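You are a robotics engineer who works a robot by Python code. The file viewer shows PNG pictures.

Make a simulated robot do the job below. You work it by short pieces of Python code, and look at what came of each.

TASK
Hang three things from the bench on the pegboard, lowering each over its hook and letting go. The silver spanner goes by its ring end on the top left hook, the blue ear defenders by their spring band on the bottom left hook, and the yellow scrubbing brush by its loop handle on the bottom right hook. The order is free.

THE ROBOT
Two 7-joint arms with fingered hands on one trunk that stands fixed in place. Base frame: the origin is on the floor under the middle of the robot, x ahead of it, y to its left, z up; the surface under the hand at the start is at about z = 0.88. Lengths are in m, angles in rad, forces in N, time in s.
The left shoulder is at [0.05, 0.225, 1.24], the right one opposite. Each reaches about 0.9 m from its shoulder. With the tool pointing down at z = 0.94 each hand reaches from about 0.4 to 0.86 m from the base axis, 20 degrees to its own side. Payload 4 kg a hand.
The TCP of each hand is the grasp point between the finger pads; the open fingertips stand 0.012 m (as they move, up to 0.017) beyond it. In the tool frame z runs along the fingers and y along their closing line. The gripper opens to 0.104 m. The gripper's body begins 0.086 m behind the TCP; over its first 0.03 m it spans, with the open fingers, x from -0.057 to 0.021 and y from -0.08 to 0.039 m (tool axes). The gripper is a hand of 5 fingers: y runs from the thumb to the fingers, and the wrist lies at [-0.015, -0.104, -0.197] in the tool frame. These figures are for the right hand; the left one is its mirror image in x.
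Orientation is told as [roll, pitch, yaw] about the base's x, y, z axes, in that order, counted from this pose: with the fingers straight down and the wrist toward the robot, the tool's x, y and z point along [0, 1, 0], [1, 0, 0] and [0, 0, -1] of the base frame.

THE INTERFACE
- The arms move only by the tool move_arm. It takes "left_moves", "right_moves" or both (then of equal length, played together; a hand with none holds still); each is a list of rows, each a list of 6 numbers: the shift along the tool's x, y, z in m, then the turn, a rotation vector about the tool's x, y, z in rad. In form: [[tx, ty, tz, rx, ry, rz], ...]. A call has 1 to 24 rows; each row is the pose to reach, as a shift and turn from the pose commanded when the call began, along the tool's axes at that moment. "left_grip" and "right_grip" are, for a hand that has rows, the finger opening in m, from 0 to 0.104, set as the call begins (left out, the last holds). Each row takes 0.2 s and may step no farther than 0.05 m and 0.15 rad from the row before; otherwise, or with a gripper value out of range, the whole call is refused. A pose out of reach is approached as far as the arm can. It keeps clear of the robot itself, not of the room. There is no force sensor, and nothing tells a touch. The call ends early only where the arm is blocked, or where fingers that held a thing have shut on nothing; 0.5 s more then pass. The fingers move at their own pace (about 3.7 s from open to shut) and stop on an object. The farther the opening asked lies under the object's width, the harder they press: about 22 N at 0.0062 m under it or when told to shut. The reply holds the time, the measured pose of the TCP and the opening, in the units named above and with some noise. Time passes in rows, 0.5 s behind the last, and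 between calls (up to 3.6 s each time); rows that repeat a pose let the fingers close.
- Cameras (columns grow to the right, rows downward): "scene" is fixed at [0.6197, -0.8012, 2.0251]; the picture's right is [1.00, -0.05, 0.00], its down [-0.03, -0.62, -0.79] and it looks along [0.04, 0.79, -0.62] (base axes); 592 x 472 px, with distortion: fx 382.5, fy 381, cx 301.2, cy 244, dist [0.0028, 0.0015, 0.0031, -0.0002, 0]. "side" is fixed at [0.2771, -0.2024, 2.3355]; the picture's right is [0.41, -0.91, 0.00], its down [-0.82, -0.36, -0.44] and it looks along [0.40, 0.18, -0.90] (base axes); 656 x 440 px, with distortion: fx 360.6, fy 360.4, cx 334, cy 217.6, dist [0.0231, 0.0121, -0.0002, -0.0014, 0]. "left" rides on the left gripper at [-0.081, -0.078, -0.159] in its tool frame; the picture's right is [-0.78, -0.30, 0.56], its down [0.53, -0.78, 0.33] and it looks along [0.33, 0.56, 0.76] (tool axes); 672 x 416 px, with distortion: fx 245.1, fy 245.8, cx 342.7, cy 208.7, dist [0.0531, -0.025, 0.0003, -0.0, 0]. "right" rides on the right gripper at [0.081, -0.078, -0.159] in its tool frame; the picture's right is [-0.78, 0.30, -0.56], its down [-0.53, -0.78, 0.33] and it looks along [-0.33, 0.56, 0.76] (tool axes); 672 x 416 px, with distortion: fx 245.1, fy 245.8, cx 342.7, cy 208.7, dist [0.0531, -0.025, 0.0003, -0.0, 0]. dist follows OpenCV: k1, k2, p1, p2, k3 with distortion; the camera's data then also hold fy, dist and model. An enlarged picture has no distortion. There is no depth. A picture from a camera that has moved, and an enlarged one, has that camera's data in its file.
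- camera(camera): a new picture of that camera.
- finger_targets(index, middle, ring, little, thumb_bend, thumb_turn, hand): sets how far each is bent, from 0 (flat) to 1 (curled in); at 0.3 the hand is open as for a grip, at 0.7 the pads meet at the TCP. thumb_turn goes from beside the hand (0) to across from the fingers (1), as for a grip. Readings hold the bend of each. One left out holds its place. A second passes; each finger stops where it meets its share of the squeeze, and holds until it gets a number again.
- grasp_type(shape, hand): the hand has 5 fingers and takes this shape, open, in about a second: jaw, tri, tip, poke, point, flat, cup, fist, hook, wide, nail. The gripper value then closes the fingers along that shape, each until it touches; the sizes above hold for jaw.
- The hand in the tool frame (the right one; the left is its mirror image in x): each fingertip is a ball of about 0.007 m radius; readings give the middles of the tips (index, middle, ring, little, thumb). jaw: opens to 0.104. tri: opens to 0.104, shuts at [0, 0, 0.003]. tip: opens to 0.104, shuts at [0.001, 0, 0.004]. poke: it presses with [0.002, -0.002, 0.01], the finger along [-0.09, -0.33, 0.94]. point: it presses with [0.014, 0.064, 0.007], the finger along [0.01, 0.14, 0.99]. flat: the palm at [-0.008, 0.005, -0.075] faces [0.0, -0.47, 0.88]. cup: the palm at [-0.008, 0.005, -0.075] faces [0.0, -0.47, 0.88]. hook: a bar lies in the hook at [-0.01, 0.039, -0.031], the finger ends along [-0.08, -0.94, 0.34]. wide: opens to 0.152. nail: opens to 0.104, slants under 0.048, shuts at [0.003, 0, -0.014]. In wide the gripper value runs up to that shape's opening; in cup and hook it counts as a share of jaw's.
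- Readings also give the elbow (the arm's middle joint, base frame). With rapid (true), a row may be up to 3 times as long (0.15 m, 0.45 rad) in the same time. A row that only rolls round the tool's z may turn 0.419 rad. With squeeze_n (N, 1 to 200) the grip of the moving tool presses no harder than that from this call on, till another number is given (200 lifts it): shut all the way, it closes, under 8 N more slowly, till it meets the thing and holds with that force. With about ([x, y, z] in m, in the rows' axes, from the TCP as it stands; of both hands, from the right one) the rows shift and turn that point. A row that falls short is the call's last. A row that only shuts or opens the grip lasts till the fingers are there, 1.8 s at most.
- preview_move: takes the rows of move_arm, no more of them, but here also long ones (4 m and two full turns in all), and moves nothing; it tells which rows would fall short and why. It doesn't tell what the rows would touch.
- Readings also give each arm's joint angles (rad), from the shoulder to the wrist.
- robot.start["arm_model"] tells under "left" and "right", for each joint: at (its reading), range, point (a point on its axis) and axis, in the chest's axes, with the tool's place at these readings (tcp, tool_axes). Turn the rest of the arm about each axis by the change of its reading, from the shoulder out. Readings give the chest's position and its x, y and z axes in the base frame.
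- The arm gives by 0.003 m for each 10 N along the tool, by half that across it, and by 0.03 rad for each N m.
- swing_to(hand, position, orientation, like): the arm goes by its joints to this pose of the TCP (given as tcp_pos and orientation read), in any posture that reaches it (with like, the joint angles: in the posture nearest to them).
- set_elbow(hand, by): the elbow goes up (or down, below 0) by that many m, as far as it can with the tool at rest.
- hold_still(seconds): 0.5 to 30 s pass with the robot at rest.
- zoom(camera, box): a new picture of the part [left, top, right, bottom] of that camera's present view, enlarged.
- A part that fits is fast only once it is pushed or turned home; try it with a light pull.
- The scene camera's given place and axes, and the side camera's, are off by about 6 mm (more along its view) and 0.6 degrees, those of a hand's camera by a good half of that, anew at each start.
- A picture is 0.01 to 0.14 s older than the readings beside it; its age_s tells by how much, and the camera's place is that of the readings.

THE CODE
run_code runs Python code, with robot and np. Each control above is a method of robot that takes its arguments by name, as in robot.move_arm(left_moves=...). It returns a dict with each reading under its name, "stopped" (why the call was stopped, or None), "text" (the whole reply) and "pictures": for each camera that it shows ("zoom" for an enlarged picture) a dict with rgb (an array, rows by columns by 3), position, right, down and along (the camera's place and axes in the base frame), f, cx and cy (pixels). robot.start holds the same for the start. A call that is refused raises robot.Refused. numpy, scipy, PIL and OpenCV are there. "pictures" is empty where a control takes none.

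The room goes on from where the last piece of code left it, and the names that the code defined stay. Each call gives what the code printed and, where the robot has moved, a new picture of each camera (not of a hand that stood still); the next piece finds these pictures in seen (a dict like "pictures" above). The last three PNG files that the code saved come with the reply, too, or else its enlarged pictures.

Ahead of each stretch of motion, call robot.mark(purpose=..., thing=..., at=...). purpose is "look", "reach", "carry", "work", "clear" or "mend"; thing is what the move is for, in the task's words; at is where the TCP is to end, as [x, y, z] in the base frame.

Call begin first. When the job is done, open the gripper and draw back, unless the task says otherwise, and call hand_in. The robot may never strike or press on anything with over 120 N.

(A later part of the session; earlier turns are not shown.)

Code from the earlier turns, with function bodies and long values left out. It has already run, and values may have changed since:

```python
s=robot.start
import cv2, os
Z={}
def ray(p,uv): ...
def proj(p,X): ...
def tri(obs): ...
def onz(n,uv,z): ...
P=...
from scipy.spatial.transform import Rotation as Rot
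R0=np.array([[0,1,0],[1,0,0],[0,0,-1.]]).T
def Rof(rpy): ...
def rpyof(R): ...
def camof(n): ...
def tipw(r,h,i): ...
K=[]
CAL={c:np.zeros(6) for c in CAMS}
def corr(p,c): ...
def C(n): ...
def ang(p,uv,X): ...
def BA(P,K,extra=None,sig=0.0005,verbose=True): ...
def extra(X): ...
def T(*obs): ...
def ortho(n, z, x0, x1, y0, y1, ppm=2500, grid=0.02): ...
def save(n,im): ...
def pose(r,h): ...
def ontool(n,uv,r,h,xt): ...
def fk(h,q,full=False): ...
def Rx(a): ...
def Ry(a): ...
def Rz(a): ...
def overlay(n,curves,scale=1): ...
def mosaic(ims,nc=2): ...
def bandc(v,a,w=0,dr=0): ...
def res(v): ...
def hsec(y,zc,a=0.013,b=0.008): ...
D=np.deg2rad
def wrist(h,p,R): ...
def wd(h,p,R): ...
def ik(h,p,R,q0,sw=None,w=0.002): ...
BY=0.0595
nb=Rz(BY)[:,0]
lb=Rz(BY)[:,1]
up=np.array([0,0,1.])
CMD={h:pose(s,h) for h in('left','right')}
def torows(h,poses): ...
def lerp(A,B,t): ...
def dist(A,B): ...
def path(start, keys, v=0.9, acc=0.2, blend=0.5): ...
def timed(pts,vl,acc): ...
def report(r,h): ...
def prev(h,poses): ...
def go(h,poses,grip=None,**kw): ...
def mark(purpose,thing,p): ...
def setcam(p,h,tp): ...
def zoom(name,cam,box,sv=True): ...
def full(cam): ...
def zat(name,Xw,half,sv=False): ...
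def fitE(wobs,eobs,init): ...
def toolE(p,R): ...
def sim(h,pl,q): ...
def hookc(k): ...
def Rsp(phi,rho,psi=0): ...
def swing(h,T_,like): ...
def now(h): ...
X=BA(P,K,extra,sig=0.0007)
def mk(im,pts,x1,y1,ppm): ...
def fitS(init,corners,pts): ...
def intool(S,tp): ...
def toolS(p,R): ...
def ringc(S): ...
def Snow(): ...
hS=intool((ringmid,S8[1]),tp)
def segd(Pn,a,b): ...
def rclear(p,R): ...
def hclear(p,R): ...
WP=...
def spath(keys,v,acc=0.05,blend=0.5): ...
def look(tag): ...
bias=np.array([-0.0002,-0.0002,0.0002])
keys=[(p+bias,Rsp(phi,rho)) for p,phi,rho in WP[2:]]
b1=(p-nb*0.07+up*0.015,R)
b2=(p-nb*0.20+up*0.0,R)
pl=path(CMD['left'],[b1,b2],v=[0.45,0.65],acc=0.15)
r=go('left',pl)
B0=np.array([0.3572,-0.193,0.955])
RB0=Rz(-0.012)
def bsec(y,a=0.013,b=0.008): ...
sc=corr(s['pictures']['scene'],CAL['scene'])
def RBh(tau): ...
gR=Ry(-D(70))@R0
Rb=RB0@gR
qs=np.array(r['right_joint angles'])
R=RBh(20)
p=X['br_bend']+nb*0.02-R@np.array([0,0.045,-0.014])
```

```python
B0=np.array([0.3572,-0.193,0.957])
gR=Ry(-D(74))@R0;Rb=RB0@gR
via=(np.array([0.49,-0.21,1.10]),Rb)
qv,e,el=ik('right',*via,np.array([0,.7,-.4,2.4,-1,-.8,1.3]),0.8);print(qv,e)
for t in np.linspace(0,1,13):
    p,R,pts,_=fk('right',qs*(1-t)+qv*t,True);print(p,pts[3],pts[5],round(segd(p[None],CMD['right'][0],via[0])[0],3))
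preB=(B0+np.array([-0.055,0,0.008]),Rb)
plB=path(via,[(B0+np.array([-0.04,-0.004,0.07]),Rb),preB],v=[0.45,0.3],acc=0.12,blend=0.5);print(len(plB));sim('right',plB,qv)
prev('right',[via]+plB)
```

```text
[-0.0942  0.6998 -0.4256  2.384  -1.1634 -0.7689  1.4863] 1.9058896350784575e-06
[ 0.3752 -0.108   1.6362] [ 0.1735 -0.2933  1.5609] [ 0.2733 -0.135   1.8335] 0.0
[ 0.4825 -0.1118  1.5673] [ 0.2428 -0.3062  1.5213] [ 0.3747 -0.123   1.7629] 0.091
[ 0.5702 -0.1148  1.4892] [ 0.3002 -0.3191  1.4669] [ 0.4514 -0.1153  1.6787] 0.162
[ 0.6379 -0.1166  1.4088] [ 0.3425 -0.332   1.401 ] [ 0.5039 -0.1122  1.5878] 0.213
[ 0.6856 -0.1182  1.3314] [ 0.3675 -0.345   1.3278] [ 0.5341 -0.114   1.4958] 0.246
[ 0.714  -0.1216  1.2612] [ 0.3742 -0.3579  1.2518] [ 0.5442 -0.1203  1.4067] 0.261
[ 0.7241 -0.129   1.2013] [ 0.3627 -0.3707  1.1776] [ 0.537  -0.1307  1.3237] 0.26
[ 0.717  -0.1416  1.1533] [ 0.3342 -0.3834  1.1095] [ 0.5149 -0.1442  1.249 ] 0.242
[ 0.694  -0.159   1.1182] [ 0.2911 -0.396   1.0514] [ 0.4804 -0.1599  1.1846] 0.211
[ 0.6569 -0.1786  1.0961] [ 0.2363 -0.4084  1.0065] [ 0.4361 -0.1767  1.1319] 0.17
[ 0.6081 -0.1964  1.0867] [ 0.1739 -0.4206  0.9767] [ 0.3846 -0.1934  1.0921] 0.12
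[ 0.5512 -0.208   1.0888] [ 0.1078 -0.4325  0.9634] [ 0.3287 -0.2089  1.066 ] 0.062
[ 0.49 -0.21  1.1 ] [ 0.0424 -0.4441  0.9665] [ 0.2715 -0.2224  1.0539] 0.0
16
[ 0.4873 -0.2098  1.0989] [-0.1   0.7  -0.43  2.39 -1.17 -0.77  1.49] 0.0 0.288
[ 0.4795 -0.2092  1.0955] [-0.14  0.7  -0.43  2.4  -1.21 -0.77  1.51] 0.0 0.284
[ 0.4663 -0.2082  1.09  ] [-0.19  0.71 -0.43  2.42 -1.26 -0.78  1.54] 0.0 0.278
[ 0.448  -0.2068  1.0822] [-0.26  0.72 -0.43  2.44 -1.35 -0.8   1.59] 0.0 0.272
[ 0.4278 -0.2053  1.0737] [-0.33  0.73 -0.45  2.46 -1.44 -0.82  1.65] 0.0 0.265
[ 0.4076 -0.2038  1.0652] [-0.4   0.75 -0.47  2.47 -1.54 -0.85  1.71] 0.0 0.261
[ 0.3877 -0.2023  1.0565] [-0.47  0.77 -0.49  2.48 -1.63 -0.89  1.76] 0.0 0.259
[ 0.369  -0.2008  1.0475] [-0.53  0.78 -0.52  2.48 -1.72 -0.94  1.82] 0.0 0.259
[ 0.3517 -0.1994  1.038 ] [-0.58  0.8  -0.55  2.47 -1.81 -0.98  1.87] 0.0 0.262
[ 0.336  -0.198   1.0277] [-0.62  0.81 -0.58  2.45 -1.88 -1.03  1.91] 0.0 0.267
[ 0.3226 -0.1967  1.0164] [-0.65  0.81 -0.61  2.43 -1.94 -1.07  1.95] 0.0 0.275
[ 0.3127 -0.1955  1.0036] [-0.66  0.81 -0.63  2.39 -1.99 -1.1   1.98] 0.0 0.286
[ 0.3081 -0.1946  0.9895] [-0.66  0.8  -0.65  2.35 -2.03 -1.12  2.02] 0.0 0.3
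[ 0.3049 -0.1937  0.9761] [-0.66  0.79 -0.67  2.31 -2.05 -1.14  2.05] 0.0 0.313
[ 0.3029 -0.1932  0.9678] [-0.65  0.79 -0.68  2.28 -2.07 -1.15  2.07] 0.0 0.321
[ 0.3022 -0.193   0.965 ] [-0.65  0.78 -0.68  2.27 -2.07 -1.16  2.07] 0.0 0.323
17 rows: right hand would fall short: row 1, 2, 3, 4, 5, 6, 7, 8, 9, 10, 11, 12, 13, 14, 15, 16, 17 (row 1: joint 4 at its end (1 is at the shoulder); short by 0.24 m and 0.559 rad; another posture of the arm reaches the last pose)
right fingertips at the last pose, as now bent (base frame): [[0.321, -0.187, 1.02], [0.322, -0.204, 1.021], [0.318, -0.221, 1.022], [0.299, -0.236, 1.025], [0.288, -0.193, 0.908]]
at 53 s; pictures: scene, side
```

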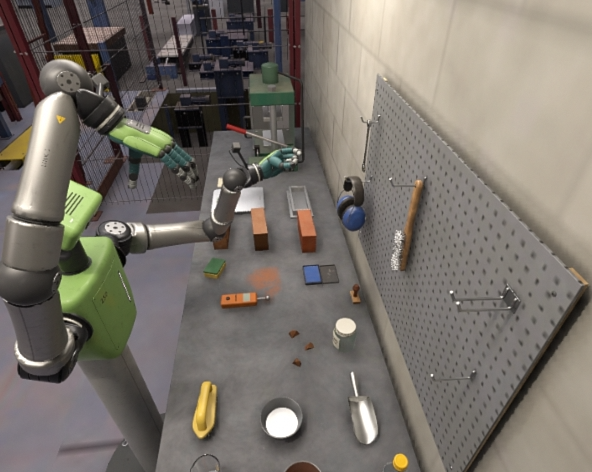

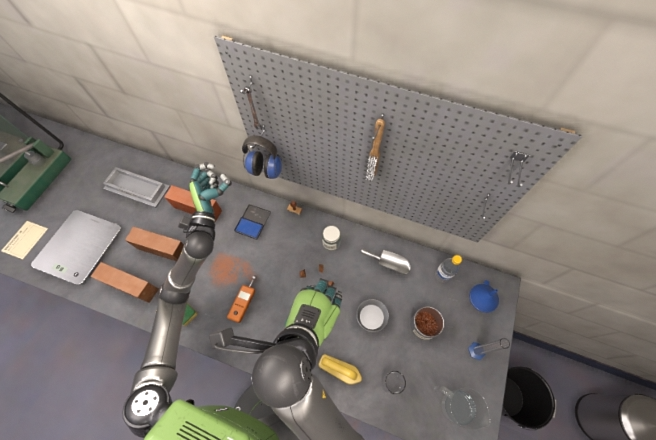

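```python
for xv,zv in((0.56,1.12),(0.60,1.135),(0.63,1.15),(0.66,1.16)):
    via=(np.array([xv,-0.21,zv]),Rb)
    qv,e,el=ik('right',*via,np.array([0,.7,-.4,2.4,-1,-.8,1.3]),0.8)
    tr=np.array([fk('right',qs*(1-t)+qv*t)[0] for t in np.linspace(0,1,21)]);dev=segd(tr,CMD['right'][0],via[0]).max();print(xv,qv,dev,tr[:,0].max(),tr[:,2].min())
    if dev<0.19: break
mark('reach','yellow scrubbing brush',B0)
r=swing('right',via,qv)
preB=(B0+np.array([-0.052,0,0.004]),Rb)
plB=path(CMD['right'],[(B0+np.array([-0.045,-0.004,0.062]),Rb),preB],v=[0.6,0.3],acc=0.14,blend=0.4);sim('right',plB,r['right_joint angles'])
pv=robot.preview_move(right_moves=torows('right',plB))['text'];print(len(plB),pv)
if pv.startswith('every') and not r['stopped']:
    r=go('right',plB,grip=0.034)
    zoom('b2_right','right',[100,140,480,416])
```

```text
0.56 [ 0.1624  0.672  -0.4728  2.231  -0.983  -0.7481  1.407 ] 0.22075889186519151 0.7367302098048286 1.1200000249065734
0.6 [ 0.3015  0.6518 -0.5024  2.1322 -0.8997 -0.7311  1.3748] 0.19926345553672162 0.7462334975125289 1.1350000026381886
0.63 [ 0.4069  0.6349 -0.5249  2.0548 -0.8363 -0.7172  1.3483] 0.1834728106877265 0.753576516513316 1.149999985129994
Traceback (most recent call last):
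  File "code55", line 8, in <module>
    r=swing('right',via,qv)
  File "code35", line 9, in swing
    r=robot.swing_to(hand=h,position=[float(v) for v in T_[0]],orientation=[float(v) for v in rpyof(T_[1])],like=[float(v) for v in like])
Refused: it found no way there; nothing moved
at 53 s; pictures: scene, side
```

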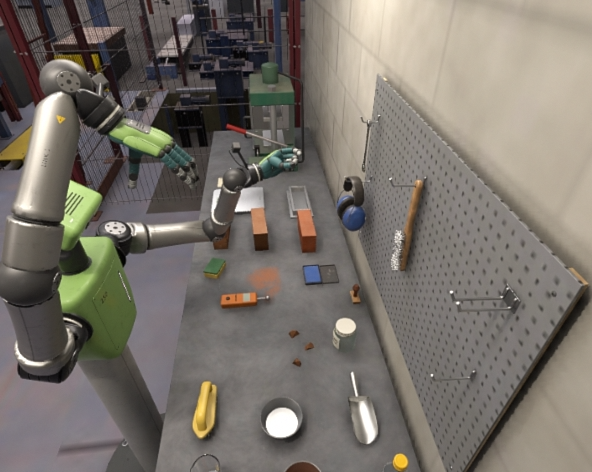

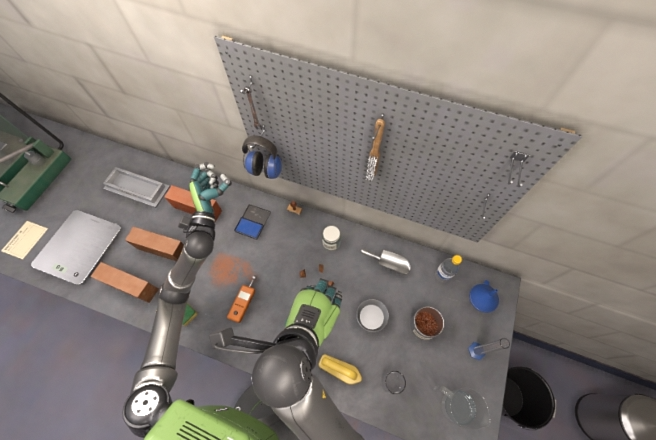

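```python
k1=(np.array([0.62,-0.16,1.42]),lerp(CMD['right'],via,0.55)[1]);k2=(np.array([0.60,-0.21,1.14]),Rb);k3=(B0+np.array([-0.045,-0.004,0.062]),Rb)
preB=(B0+np.array([-0.052,0,0.004]),Rb)
plB=path(CMD['right'],[k1,k2,k3,preB],v=[0.9,0.9,0.7,0.3],acc=0.18,blend=[0.5,0.5,0.4]);print(len(plB));sim('right',plB,qs)
prev('right',plB[::2]+[preB,(B0,Rb)])
```

```text
29
[ 0.3787 -0.1087  1.633 ] [ 2.77  0.27 -1.55  0.84  1.94 -1.99  0.59] 0.0 0.637
[ 0.3885 -0.1108  1.6243] [ 2.76  0.31 -1.55  0.92  1.92 -1.95  0.62] 0.0 0.627
[ 0.4049 -0.1143  1.6099] [ 2.73  0.36 -1.56  1.03  1.9  -1.87  0.66] 0.0 0.611
[ 0.4278 -0.1191  1.5897] [ 2.7   0.43 -1.56  1.17  1.85 -1.78  0.7 ] 0.0 0.589
[ 0.4572 -0.1254  1.5637] [ 2.66  0.51 -1.58  1.33  1.77 -1.65  0.76] 0.0 0.561
[ 0.4903 -0.1324  1.5345] [ 2.61  0.58 -1.61  1.47  1.66 -1.52  0.83] 0.0 0.531
[ 0.5224 -0.1396  1.5044] [ 2.56  0.65 -1.65  1.6   1.53 -1.4   0.9 ] 0.0 0.502
[ 0.5512 -0.1471  1.4712] [ 2.5   0.72 -1.69  1.73  1.36 -1.28  1.01] 0.0 0.471
[ 0.5754 -0.155   1.4347] [ 2.43  0.78 -1.73  1.86  1.15 -1.19  1.14] 0.0 0.44
[ 0.5939 -0.1632  1.395 ] [ 2.34  0.84 -1.77  1.97  0.89 -1.14  1.29] 0.0 0.409
[ 0.6058 -0.1715  1.3528] [ 2.23  0.89 -1.81  2.08  0.61 -1.13  1.45] 0.0 0.38
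[ 0.6106 -0.1797  1.3093] [ 2.1   0.94 -1.85  2.16  0.31 -1.15  1.6 ] 0.0 0.356
[ 0.6086 -0.1875  1.2656] [ 1.97  0.97 -1.9   2.22  0.02 -1.21  1.74] 0.0 0.339
[ 0.5996 -0.1942  1.2238] [ 1.84  0.99 -1.96  2.26 -0.25 -1.29  1.85] 0.0 0.328
[ 0.5834 -0.1994  1.1858] [ 1.73  1.   -2.02  2.28 -0.48 -1.38  1.93] 0.0 0.32
[ 0.5609 -0.2027  1.1529] [ 1.63  1.   -2.08  2.3  -0.66 -1.48  1.98] 0.0 0.314
[ 0.5337 -0.2045  1.1257] [ 1.54  1.   -2.14  2.33 -0.81 -1.58  2.  ] 0.0 0.306
[ 0.5037 -0.2048  1.1039] [ 1.47  1.   -2.19  2.36 -0.93 -1.67  1.99] 0.0 0.296
[ 0.4722 -0.2041  1.0867] [ 1.39  1.   -2.24  2.4  -1.04 -1.76  1.97] 0.0 0.285
[ 0.4403 -0.2028  1.0729] [ 1.32  0.99 -2.29  2.43 -1.15 -1.84  1.93] 0.0 0.274
[ 0.4089 -0.2014  1.0595] [ 1.24  0.97 -2.34  2.46 -1.26 -1.92  1.89] 0.0 0.267
[ 0.3801 -0.2     1.0464] [ 1.16  0.94 -2.38  2.46 -1.37 -1.99  1.84] 0.0 0.265
[ 0.3547 -0.1987  1.0335] [ 1.04  0.94 -2.36  2.46 -1.48 -2.01  1.8 ] 0.0 0.267
[ 0.333  -0.1975  1.0207] [ 0.92  0.95 -2.33  2.43 -1.58 -2.01  1.77] 0.0 0.273
[ 0.3162 -0.1963  1.0074] [ 0.81  0.94 -2.29  2.4  -1.65 -2.01  1.75] 0.0 0.283
[ 0.309  -0.1952  0.9928] [ 0.75  0.93 -2.26  2.36 -1.68 -2.01  1.77] 0.0 0.296
[ 0.3073 -0.1942  0.9781] [ 0.71  0.92 -2.24  2.31 -1.68 -2.01  1.79] 0.0 0.311
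[ 0.3057 -0.1933  0.9654] [ 0.68  0.91 -2.22  2.27 -1.68 -2.01  1.81] 0.0 0.323
[ 0.3052 -0.193   0.961 ] [ 0.67  0.91 -2.21  2.26 -1.68 -2.01  1.82] 0.0 0.328
17 rows: every row is in reach
right fingertips at the last pose, as now bent (base frame): [[0.376, -0.187, 1.012], [0.377, -0.204, 1.013], [0.373, -0.221, 1.014], [0.354, -0.236, 1.017], [0.343, -0.193, 0.9]]
at 53 s; pictures: scene, side
```

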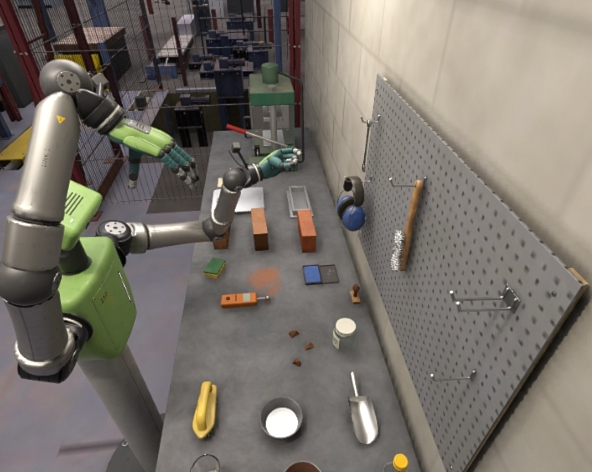

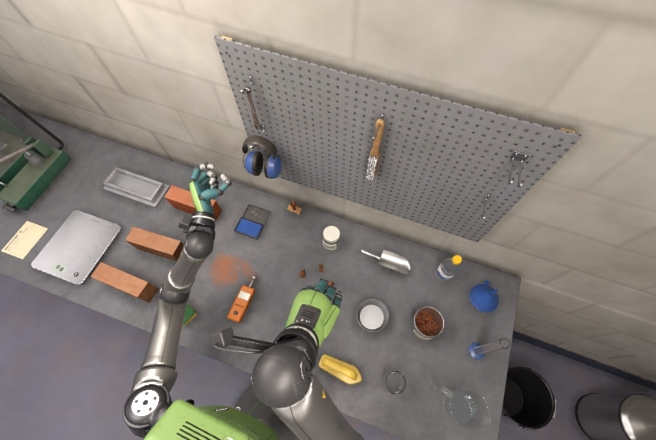

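```python
k1=(np.array([0.59,-0.16,1.42]),lerp(CMD['right'],via,0.5)[1])
r=go('right',path(CMD['right'],[k1],v=0.85,acc=0.18),grip=0.034,squeeze_n=200)
via=(np.array([0.47,-0.205,1.09]),Rb)
qv,e,el=ik('right',*via,np.array([0,.7,-.4,2.4,-1,-.8,1.3]),0.8);qs=np.array(r['right_joint angles'])
tr=np.array([fk('right',qs*(1-t)+qv*t)[0] for t in np.linspace(0,1,21)]);dev=segd(tr,CMD['right'][0],via[0]).max();print(qv,dev,tr[:,0].max(),tr[:,2].min())
if tr[:,0].max()<0.76 and tr[:,2].min()>1.06:
    r=swing('right',via,qv)
    plB=path(CMD['right'],[k3,preB],v=[0.6,0.3],acc=0.14,blend=0.4)
    pv=robot.preview_move(right_moves=torows('right',plB))['text'];print(len(plB),pv)
    if pv.startswith('every') and not r['stopped']:
        r=go('right',plB)
        zoom('b2_right','right',[100,140,480,416])
```

```text
t 55.8 stopped None tcp [ 0.5907 -0.1604  1.4196] err [ 0.0007 -0.0004 -0.0004] rot err [ 0.0018 -0.0003  0.0019]
 gap 0.0337 bend [0.57, 0.57, 0.57, 0.57, 0.57, 1.0] 
 tips [[0.0061, 0.0243, 0.0037], [-0.0102, 0.0244, 0.0039], [-0.0273, 0.0252, 0.0003], [-0.0425, 0.0271, -0.0126], [-0.0003, -0.0253, 0.0029]] 
 q [2.4, 0.789, -1.759, 1.862, 1.096, -1.154, 1.159] elbow [0.2299, -0.461, 1.4304]
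[-0.1677  0.6941 -0.4367  2.4101 -1.2542 -0.778   1.5261] 0.15359260384566897 0.6296525540427241 1.0900001014439666
Traceback (most recent call last):
  File "code57", line 8, in <module>
    r=swing('right',via,qv)
  File "code35", line 9, in swing
    r=robot.swing_to(hand=h,position=[float(v) for v in T_[0]],orientation=[float(v) for v in rpyof(T_[1])],like=[float(v) for v in like])
Refused: it found no way there; nothing moved
at 56 s; pictures: scene, right, side
```

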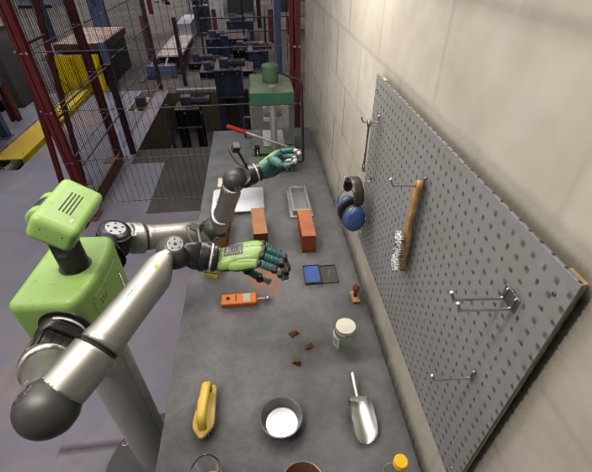

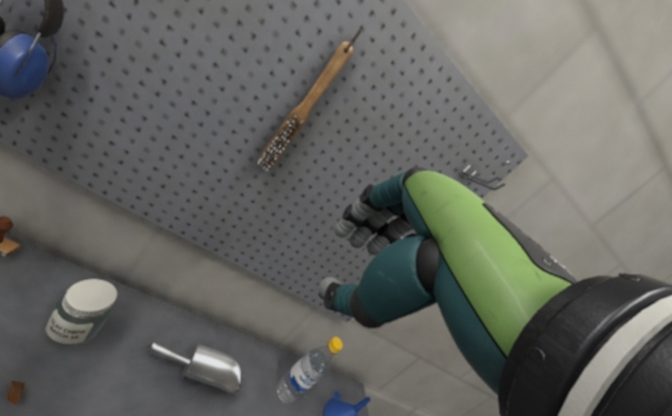

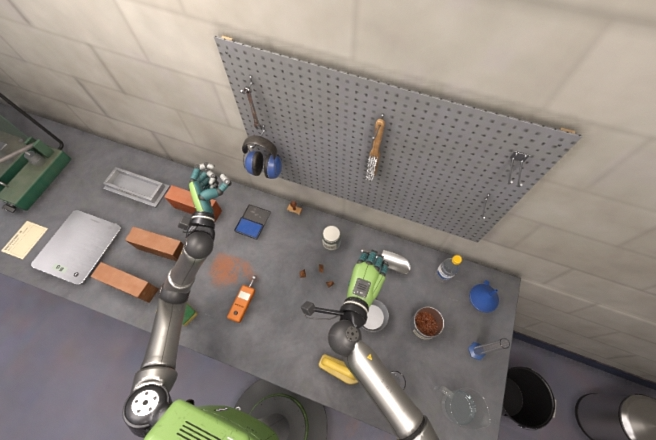

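```python
zat('c1_right',X['mid'],0.03);zat('c2_right',X['cap'],0.04);zat('c3_right',X['trA'],0.04)
save('o',mosaic([overlay(n,[[X[k]] for k in('mid','cap','trA','trB')]) for n in('c1_right','c2_right','c3_right')]))
k2=(np.array([0.58,-0.205,1.13]),Rb)
plB=path(CMD['right'],[k2,k3,preB],v=[0.85,0.65,0.3],acc=0.16,blend=[0.5,0.4])
pv=robot.preview_move(right_moves=torows('right',plB+[(B0,Rb)]))['text'];print(len(plB),pv)
if pv.startswith('every'):
    r=go('right',plB)
    zoom('b2_right','right',[100,140,480,416])
```

```text
23 every row is in reach
right fingertips at the last pose, as now bent (base frame): [[0.368, -0.187, 0.979], [0.367, -0.204, 0.979], [0.364, -0.22, 0.981], [0.353, -0.235, 0.986], [0.353, -0.193, 0.932]]
t 60.8 stopped None tcp [ 0.3048 -0.1927  0.9603] err [-0.0004  0.0003 -0.0007] rot err [ 0.0003 -0.0005  0.003 ]
 gap 0.0337 bend [0.57, 0.57, 0.57, 0.57, 0.57, 1.0] 
 tips [[0.0061, 0.0243, 0.0037], [-0.0102, 0.0244, 0.0039], [-0.0273, 0.0252, 0.0003], [-0.0425, 0.0271, -0.0126], [-0.0003, -0.0253, 0.0029]] 
 q [0.307, 1.002, -1.794, 2.257, -1.77, -1.77, 1.861] elbow [0.108, -0.5096, 1.0456]
at 61 s; pictures: scene, right, side, o.png, b2_right.png
```

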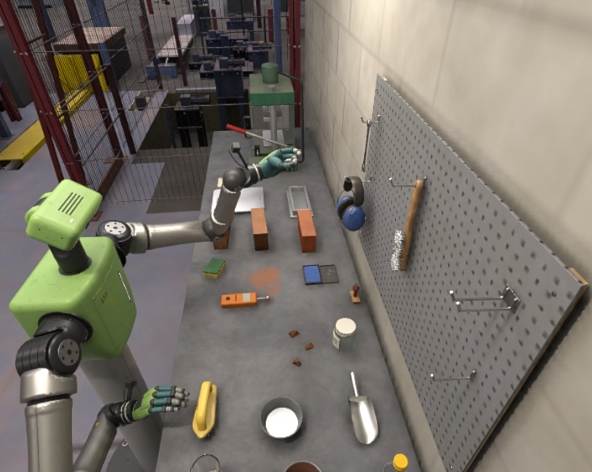

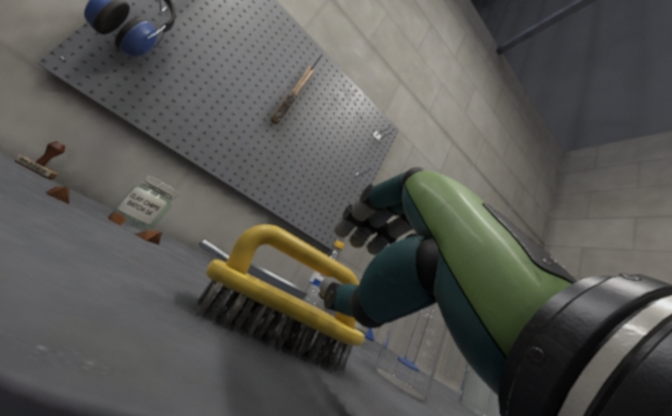

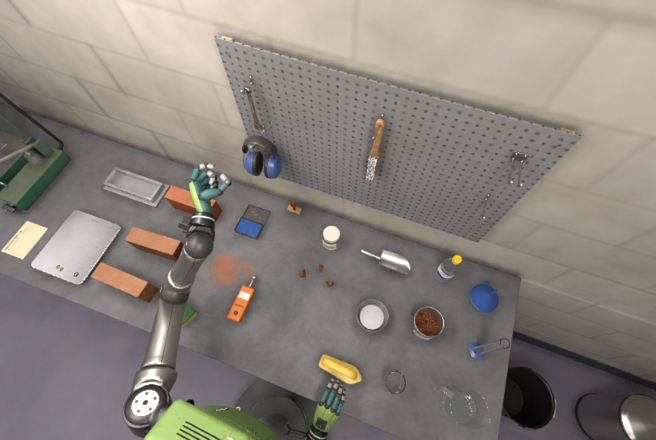

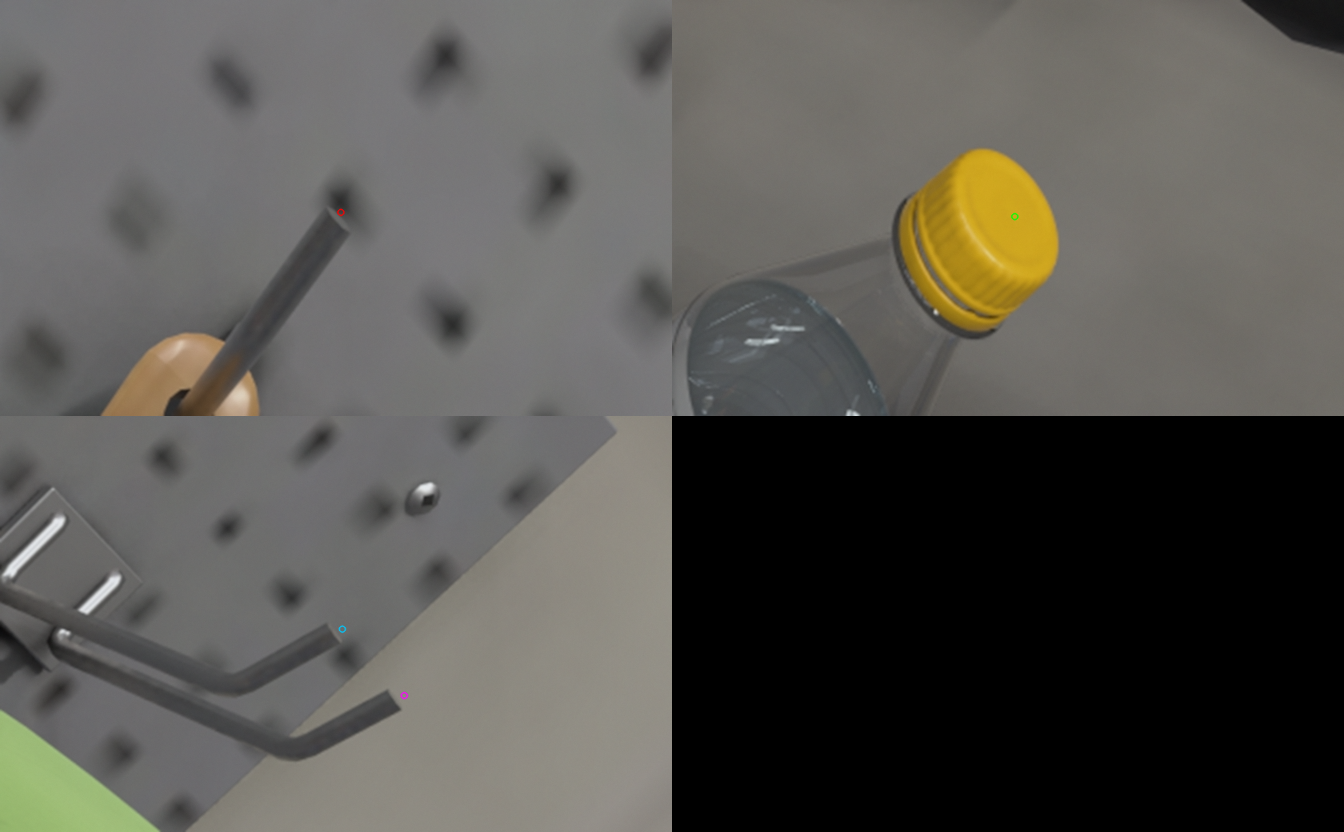

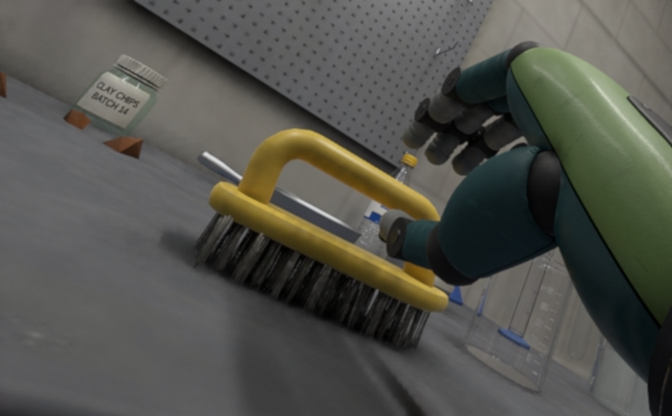

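```python
P['mid'].append(('c1_right',(339,218)));P['cap'].append(('c2_right',(338,214)));P['trA'].append(('c3_right',(335,216)));P['trB'].append(('c3_right',(396,283)));P['screw'].append(('c3_right',(424,82)))
import io,contextlib
with contextlib.redirect_stdout(io.StringIO()): X=BA(P,K,extra,sig=0.0007)
print(CAL['right'],hookc('br'))
zoom('b3_right','right',[185,210,385,375],False)
def rect(n,O,u,v,u0,u1,v0,v1,ppm=6000,grid=0.01):
    us_=np.arange(u0,u1,1/ppm);vs_=np.arange(v1,v0,-1/ppm);UU,VV=np.meshgrid(us_,vs_)
    uv=proj(C(n),O+UU.reshape(-1,1)*u+VV.reshape(-1,1)*v).reshape(*UU.shape,2).astype(np.float32)
    im=cv2.remap(Z[n]['rgb'],uv[...,0],uv[...,1],cv2.INTER_CUBIC).copy();ov=im.copy();H,W=UU.shape
    for a in np.arange(np.ceil(u0/grid)*grid,u1,grid):
        c=int(round((a-u0)*ppm));cv2.line(ov,(c,0),(c,H),(0,255,0),1)
        for I in(im,ov): cv2.putText(I,'%d'%round(a*1000),(c+1,H-4),0,.4,(255,255,255))
    for a in np.arange(np.ceil(v0/grid)*grid,v1,grid):
        c=int(round((v1-a)*ppm));cv2.line(ov,(0,c),(W,c),(0,255,0),1)
        for I in(im,ov): cv2.putText(I,'%d'%round(a*1000),(0,c-2),0,.4,(255,255,255))
    return cv2.addWeighted(im,.7,ov,.3,0)
save('o',rect('b3_right',B0,-RB0[:,1],up,-0.09,0.10,-0.085,0.025))
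```

```text
[-0.0006 -0.0005 -0.0017  0.0013 -0.0027 -0.0045] [[ 0.8708 -0.4171  1.399 ]
 [ 0.8791 -0.4171  1.3822]
 [ 0.9475 -0.4126  1.3777]]
at 61 s; pictures: o.png
```

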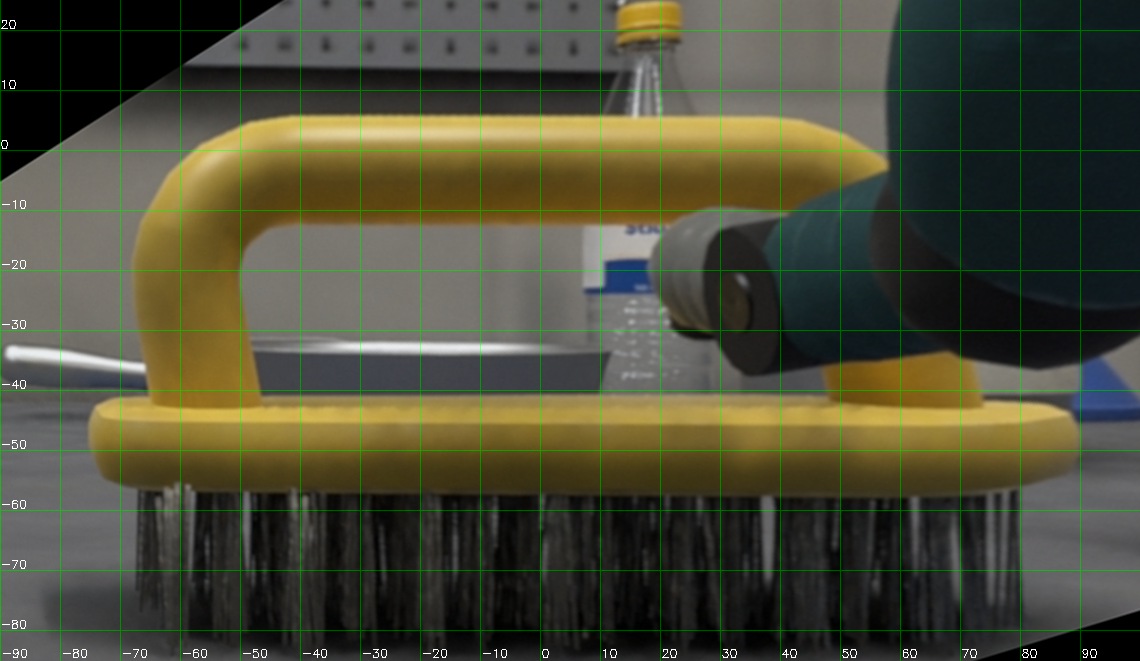

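```python
B0=np.array([0.3572,-0.193,0.954])
pgB=B0+np.array([-0.001,-0.003,0.001])
r=go('right',path(CMD['right'],[(pgB+[-0.03,0,0.001],Rb),(pgB,Rb)],v=0.25,acc=0.1))
r=go('right',[CMD['right']],grip=0.0)
zoom('b4_right','right',[170,170,450,400],False);zat('b4_scene',B0-up*0.02,0.1);zat('b4_side',B0-up*0.02,0.085)
save('o',mosaic([Z[n]['rgb'] for n in('b4_right','b4_scene','b4_side')]))
```

```text
t 62.4 stopped None tcp [ 0.3553 -0.1957  0.9551] err [-0.0009  0.0003  0.0001] rot err [-0.0005  0.0015  0.0021]
 gap 0.0337 bend [0.57, 0.57, 0.57, 0.57, 0.57, 1.0] 
 tips [[0.0061, 0.0243, 0.0037], [-0.0102, 0.0244, 0.0039], [-0.0273, 0.0252, 0.0003], [-0.0425, 0.0271, -0.0126], [-0.0003, -0.0253, 0.0029]] 
 q [0.384, 0.998, -1.714, 2.208, -1.635, -1.688, 1.927] elbow [0.1249, -0.5108, 1.0473]
t 64.1 stopped None tcp [ 0.3552 -0.1954  0.9555] err [-0.001   0.0006  0.0005] rot err [-0.0039 -0.0014  0.0005]
 gap 0.0127 bend [0.66, 0.65, 0.65, 0.69, 0.64, 1.0] 
 tips [[0.0057, 0.0139, 0.0043], [-0.0108, 0.0138, 0.0044], [-0.0269, 0.0127, 0.0002], [-0.0426, 0.0117, -0.0116], [-0.0003, -0.0141, 0.0017]] 
 q [0.384, 1.0, -1.714, 2.208, -1.639, -1.688, 1.923] elbow [0.1249, -0.5108, 1.0473]
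at 64 s; pictures: scene, right, side, o.png
```

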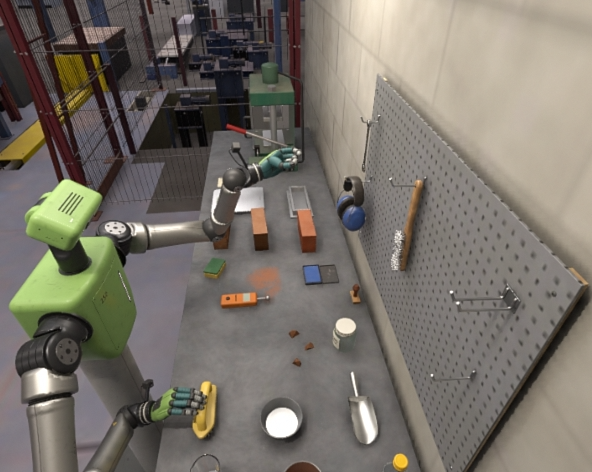

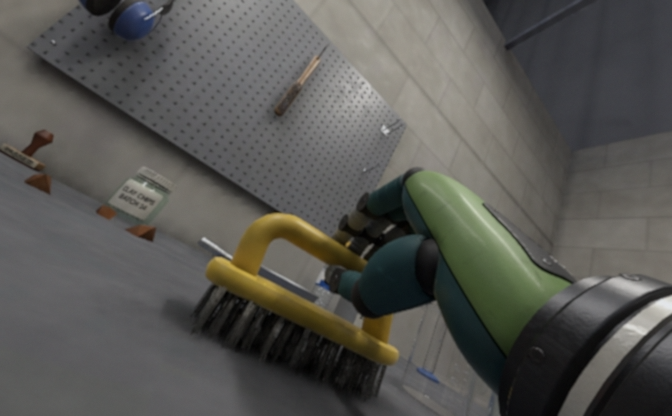

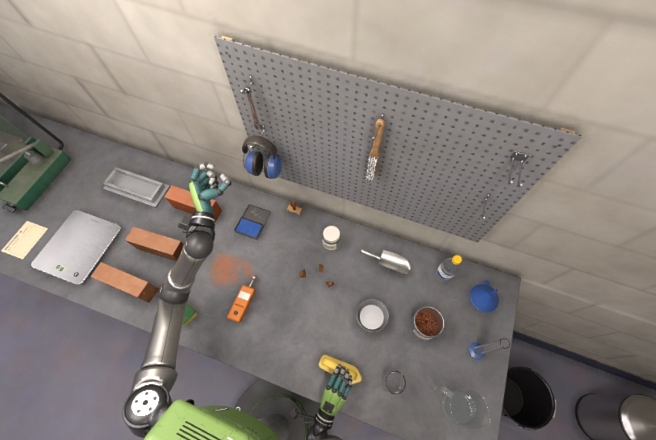

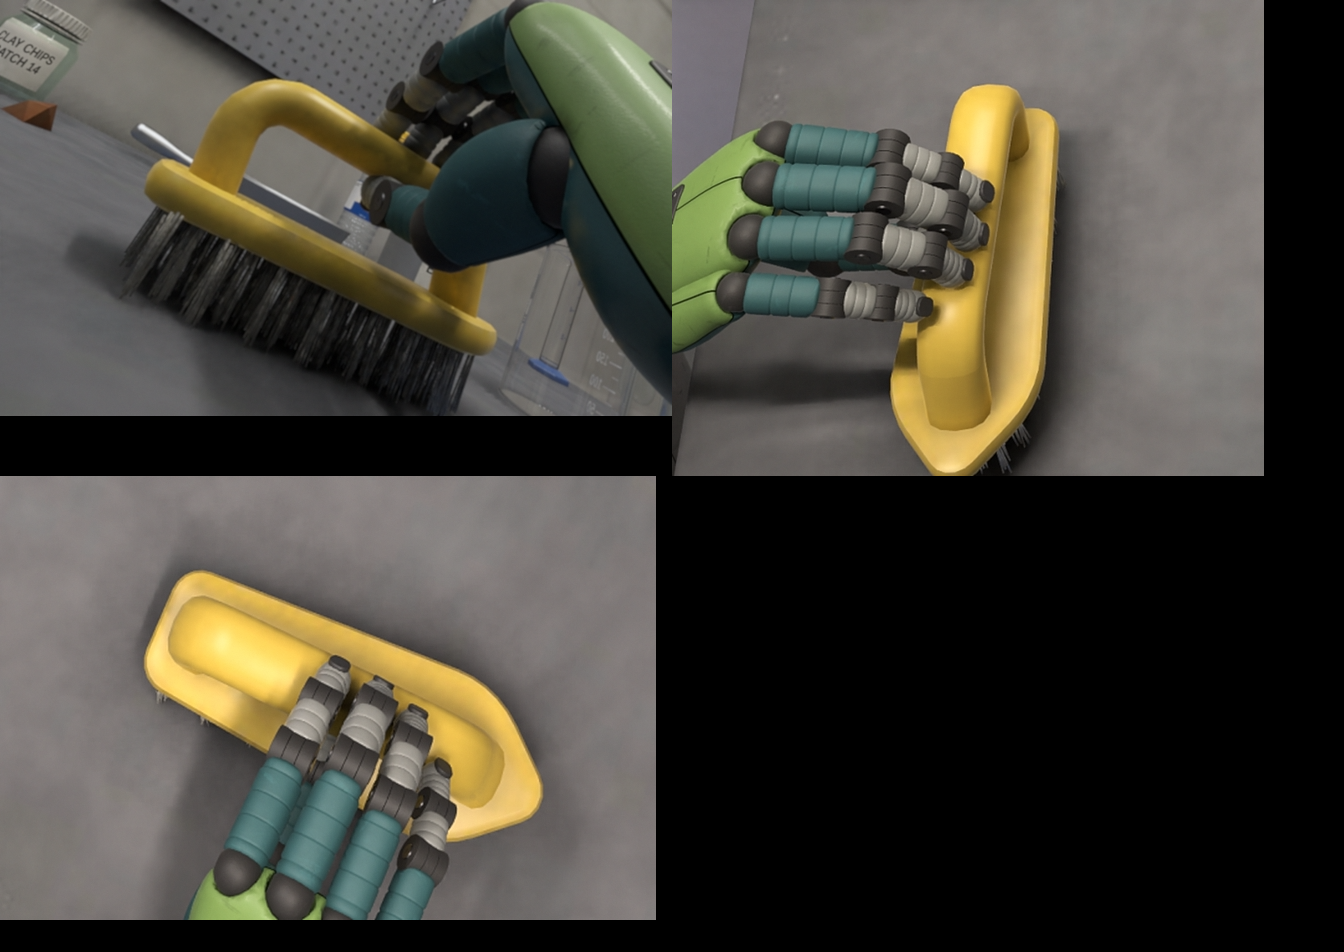

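```python
tp=now('right');hB=(tp[1].T@(B0+[0,0,0.001]-tp[0]),tp[1].T@RB0)
def toolB(p,R):
    Rt=R@hB[1].T;return p-Rt@hB[0],Rt
def hangB(d,yo,zo,tau):
    R=RBh(tau);e=(X['br_root']-X['br_bend']);e/=np.linalg.norm(e)
    return toolB(X['br_bend']+(e if d>0 else nb)*d-R@np.array([0,yo,zo]),R)
Tpre=hangB(-0.07,0.019,-0.0275,18);Tend=hangB(0.025,0.048,-0.019,20)
print(wd('right',*hangB(0.025,0.019,-0.0275,18)),wd('right',*Tend))
p,R=CMD['right']
pl=path(CMD['right'],[(p+[0.02,0,0.085],R),(np.array([0.60,-0.30,1.20]),lerp((p,R),Tpre,0.55)[1]),Tpre],v=[0.5,0.8,0.75],acc=0.16)
print(len(pl));sim('right',pl,r['right_joint angles'])
print('wrist',[np.round(wrist('right',*t)[[0,2]],3) for t in pl[:10]])
pv=robot.preview_move(right_moves=torows('right',pl[1::2]+[Tpre,hangB(0.025,0.019,-0.0275,18),Tend]))['text'];print(pv)
if pv.startswith('every') and len(pl)<=24:
    mark('carry','yellow scrubbing brush',Tend[0])
    r=go('right',pl)
LOOP=np.array([[0,0.049,-0.040],[0,0.052,-0.019],[0,0.050,-0.012],[0,0.043,-0.009],[0,-0.04,-0.009],[0,-0.052,-0.040],[0,0.049,-0.040]])
OUT=np.array([[0.022,0.076,-0.043],[0.031,-0.045,-0.043],[0,-0.087,-0.043],[-0.031,-0.045,-0.043],[-0.022,0.076,-0.043],[0.022,0.076,-0.043]])
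def lookB(tag):
    tp=now('right');Bp,BR=tp[0]+tp[1]@hB[0],tp[1]@hB[1];c=(Bp+X['br_bend'])/2+lb*0.015
    zoom(tag+'_right','right',[170,170,450,400],False);zat(tag+'_scene',c,0.1);zat(tag+'_side',c,0.1)
    save('o',mosaic([overlay(tag+n,[Bp+LOOP@BR.T,Bp+OUT@BR.T,hookc('br')]) for n in('_right','_scene','_side')]+[Z['b4_right']['rgb']]))
lookB('b5')
```

```text
0.6714895274978671 0.6688349768507812
24
[ 0.3571 -0.196   0.9586] [ 0.39  1.   -1.71  2.22 -1.63 -1.69  1.92] 0.0 0.339
[ 0.3596 -0.196   0.9694] [ 0.4   1.02 -1.7   2.25 -1.62 -1.68  1.9 ] 0.0 0.33
[ 0.3638 -0.196   0.9874] [ 0.42  1.04 -1.69  2.3  -1.6  -1.66  1.87] 0.0 0.314
[ 0.3712 -0.1971  1.0105] [ 0.45  1.06 -1.67  2.37 -1.56 -1.63  1.84] 0.0 0.294
[ 0.3865 -0.2027  1.0329] [ 0.49  1.1  -1.63  2.41 -1.49 -1.6   1.87] 0.0 0.28
[ 0.4067 -0.2111  1.0543] [ 0.55  1.13 -1.58  2.45 -1.39 -1.57  1.92] 0.0 0.27
[ 0.43   -0.2214  1.0752] [ 0.61  1.17 -1.52  2.46 -1.27 -1.53  1.99] 0.0 0.266
[ 0.4558 -0.2331  1.0961] [ 0.67  1.2  -1.45  2.45 -1.15 -1.49  2.07] 0.0 0.267
[ 0.4838 -0.246   1.1169] [ 0.73  1.22 -1.39  2.43 -1.02 -1.43  2.16] 0.0 0.275
[ 0.5128 -0.2599  1.1378] [ 0.8   1.23 -1.32  2.39 -0.89 -1.37  2.24] 0.0 0.287
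[ 0.5412 -0.2743  1.1586] [ 0.85  1.24 -1.26  2.34 -0.77 -1.31  2.31] 0.0 0.303
[ 0.569  -0.2894  1.1792] [ 0.91  1.24 -1.2   2.27 -0.66 -1.24  2.37] 0.0 0.323
[ 0.5962 -0.3051  1.1997] [ 0.96  1.23 -1.16  2.2  -0.57 -1.17  2.41] 0.0 0.344
[ 0.6227 -0.3213  1.2201] [ 1.01  1.21 -1.12  2.12 -0.48 -1.09  2.45] 0.0 0.368
[ 0.6486 -0.338   1.2403] [ 1.06  1.18 -1.08  2.03 -0.39 -1.02  2.46] 0.0 0.393
[ 0.6739 -0.3552  1.2603] [ 1.11  1.15 -1.06  1.93 -0.31 -0.96  2.47] 0.0 0.42
[ 0.6986 -0.3728  1.2802] [ 1.16  1.12 -1.04  1.83 -0.24 -0.89  2.47] 0.0 0.448
[ 0.7229 -0.3907  1.2999] [ 1.21  1.08 -1.02  1.71 -0.16 -0.82  2.45] 0.0 0.476
[ 0.7472 -0.4086  1.3197] [ 1.27  1.03 -1.01  1.59 -0.08 -0.76  2.42] 0.0 0.506
[ 0.7696 -0.4251  1.3379] [ 1.33  0.98 -1.01  1.46 -0.   -0.7   2.39] 0.0 0.534
[ 0.787  -0.4379  1.3521] [ 1.38  0.94 -1.02  1.35  0.06 -0.65  2.36] 0.0 0.556
[ 0.7995 -0.4471  1.3622] [ 1.42  0.91 -1.02  1.27  0.11 -0.61  2.33] 0.0 0.572
[ 0.8069 -0.4526  1.3682] [ 1.45  0.89 -1.03  1.21  0.14 -0.59  2.31] 0.0 0.582
[ 0.8095 -0.4545  1.3703] [ 1.45  0.88 -1.03  1.19  0.15 -0.58  2.31] 0.0 0.585
wrist [array([0.138, 0.913]), array([0.141, 0.923]), array([0.145, 0.941]), array([0.153, 0.965]), array([0.168, 0.987]), array([0.188, 1.008]), array([0.211, 1.029]), array([0.237, 1.049]), array([0.265, 1.07 ]), array([0.294, 1.092])]
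every row is in reach
right fingertips at the last pose, as now bent (base frame): [[0.912, -0.459, 1.349], [0.913, -0.466, 1.334], [0.91, -0.471, 1.319], [0.897, -0.479, 1.304], [0.902, -0.438, 1.335]]
t 69.3 stopped None tcp [ 0.8098 -0.4555  1.3707] err [ 0.0003 -0.001   0.0004] rot err [-0.003  -0.0018 -0.0004]
 gap 0.012 bend [0.65, 0.65, 0.66, 0.69, 0.64, 1.0] 
 tips [[0.0057, 0.0139, 0.0043], [-0.0108, 0.0129, 0.004], [-0.0262, 0.013, -0.0001], [-0.0426, 0.0117, -0.0116], [-0.0003, -0.0141, 0.0017]] 
 q [1.454, 0.881, -1.033, 1.194, 0.15, -0.583, 2.307] elbow [0.2846, -0.483, 1.2198]
at 69 s; pictures: scene, right, side, o.png
```

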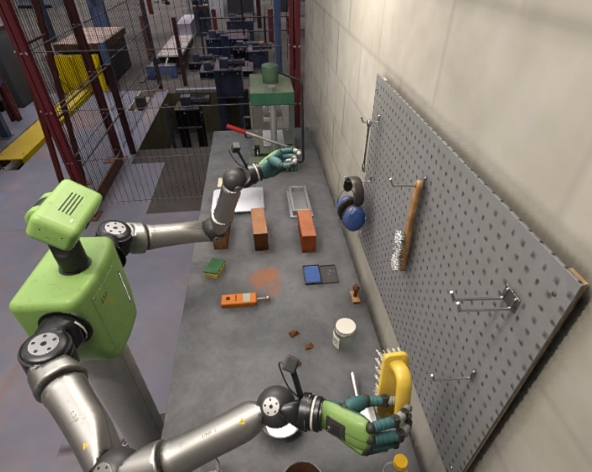

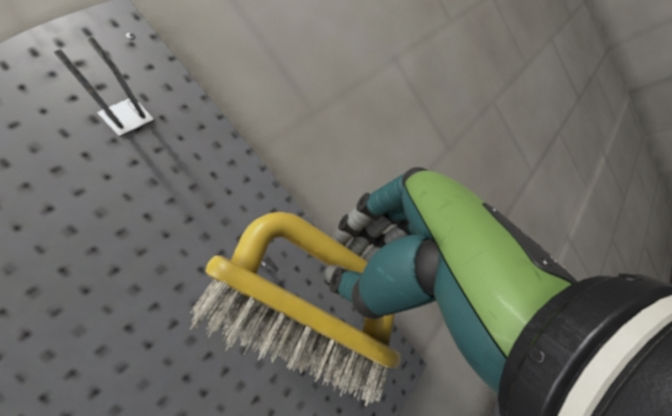

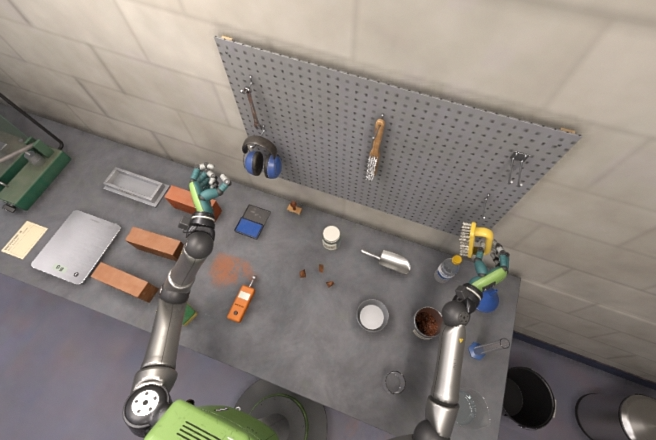

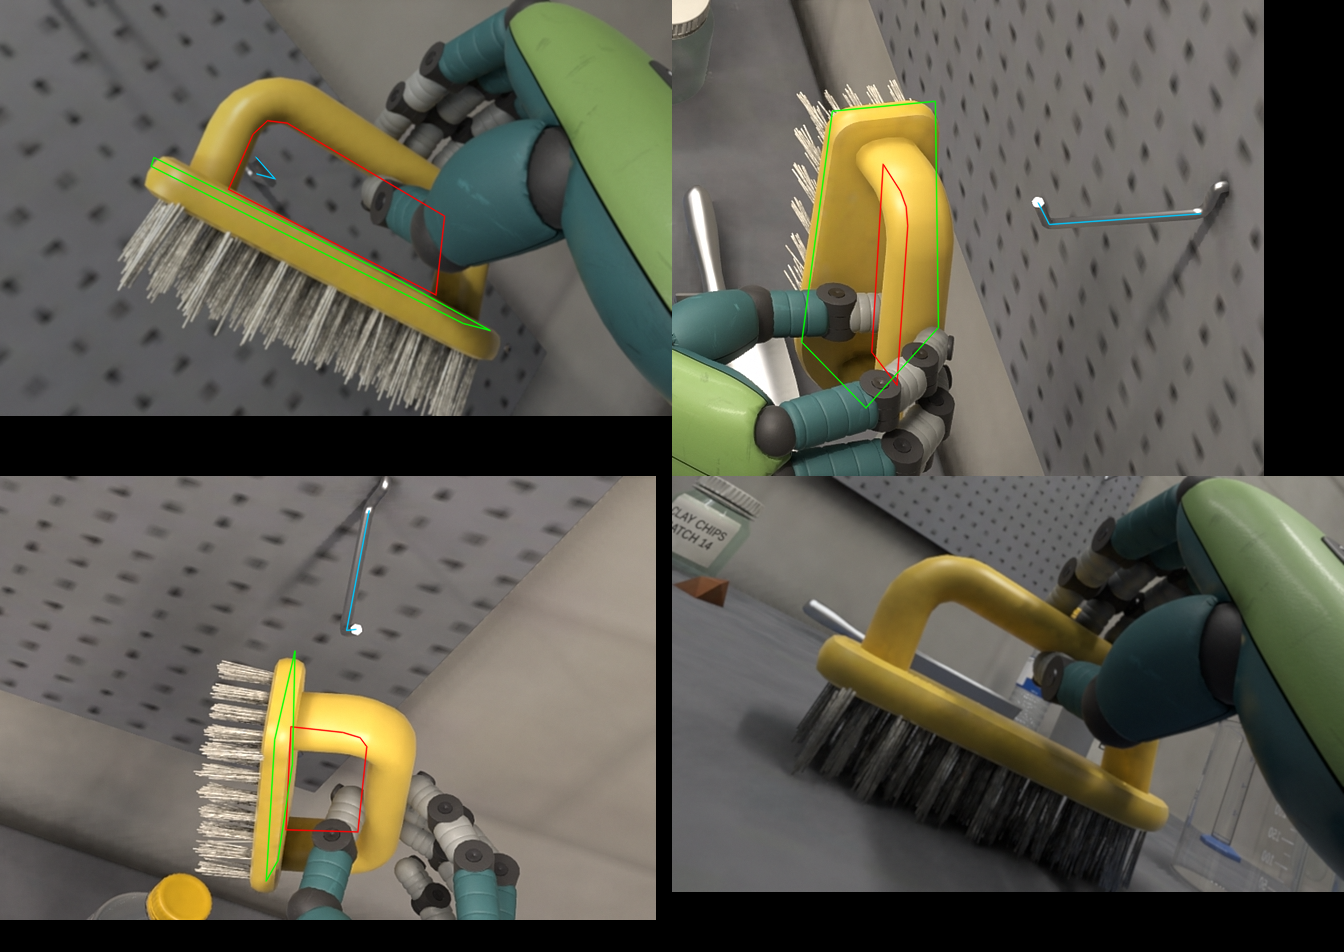

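```python
zat('k_right',X['br_bend'],0.03);save('o',overlay('k_right',[[X['br_tip']],[X['br_bend']],[X['br_root']]]))
print(Z['k_right']['f'],np.linalg.norm(X['br_tip']-Z['k_right']['position']))
```

```text
1681.0 0.24160843563983278
at 69 s; pictures: o.png
```

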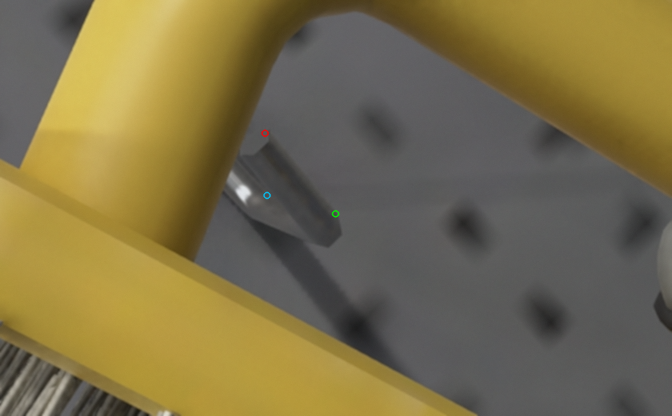

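```python
def sh(T_): return (T_[0]+lb*0.002,T_[1])
Tin=sh(hangB(0.025,0.019,-0.0275,18));Tend=sh(hangB(0.025,0.048,-0.019,20))
pl=path(CMD['right'],[sh(hangB(-0.035,0.019,-0.0275,18)),Tin,Tend],v=[0.3,0.25,0.14],acc=0.1,blend=[0.5,0.12])
for p,R in pl:
    Bp,BR=p+R@hB[0],R@hB[1];print(BR.T@(X['br_tip']+lb*0.002-Bp),BR.T@(X['br_bend']+lb*0.002-Bp))
prev('right',pl)
r=go('right',pl)
lookB('b6')
```

```text
[ 0.0595  0.0357 -0.0246] [ 0.0677  0.0196 -0.0293]
[ 0.0527  0.0356 -0.0242] [ 0.061   0.0195 -0.0289]
[ 0.0414  0.0354 -0.0236] [ 0.0497  0.0193 -0.0283]
[ 0.0278  0.0354 -0.0231] [ 0.0361  0.0192 -0.0278]
[ 0.0149  0.0355 -0.0228] [ 0.0232  0.0194 -0.0275]
[ 0.0025  0.0358 -0.0226] [ 0.0108  0.0196 -0.0272]
[-0.0094  0.0361 -0.0224] [-0.0011  0.0199 -0.0271]
[-0.0213  0.0364 -0.0223] [-0.013   0.0202 -0.027 ]
[-0.0317  0.0376 -0.0219] [-0.0234  0.0215 -0.0266]
[-0.0332  0.0441 -0.02  ] [-0.0249  0.0279 -0.0249]
[-0.0332  0.0507 -0.018 ] [-0.0249  0.0346 -0.023 ]
[-0.0332  0.0572 -0.0159] [-0.0249  0.0412 -0.021 ]
[-0.0332  0.0632 -0.0138] [-0.0249  0.0472 -0.019 ]
[-0.0332  0.0655 -0.013 ] [-0.0249  0.0495 -0.0183]
14 rows: every row is in reach
right fingertips at the last pose, as now bent (base frame): [[0.912, -0.457, 1.349], [0.912, -0.463, 1.333], [0.909, -0.47, 1.319], [0.897, -0.477, 1.304], [0.901, -0.436, 1.335]]
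t 72.5 stopped None tcp [ 0.9043 -0.4493  1.34  ] err [ 0.     -0.0003  0.0003] rot err [0.0022 0.0025 0.0024]
 gap 0.0119 bend [0.65, 0.65, 0.67, 0.69, 0.64, 1.0] 
 tips [[0.0057, 0.0139, 0.0043], [-0.0108, 0.0129, 0.004], [-0.0282, 0.0127, 0.0005], [-0.0426, 0.0117, -0.0116], [-0.0003, -0.0141, 0.0017]] 
 q [1.543, 0.511, -0.997, 0.504, -0.014, -0.236, 2.278] elbow [0.3617, -0.3837, 1.2423]
at 72 s; pictures: scene, right, side, o.png
```

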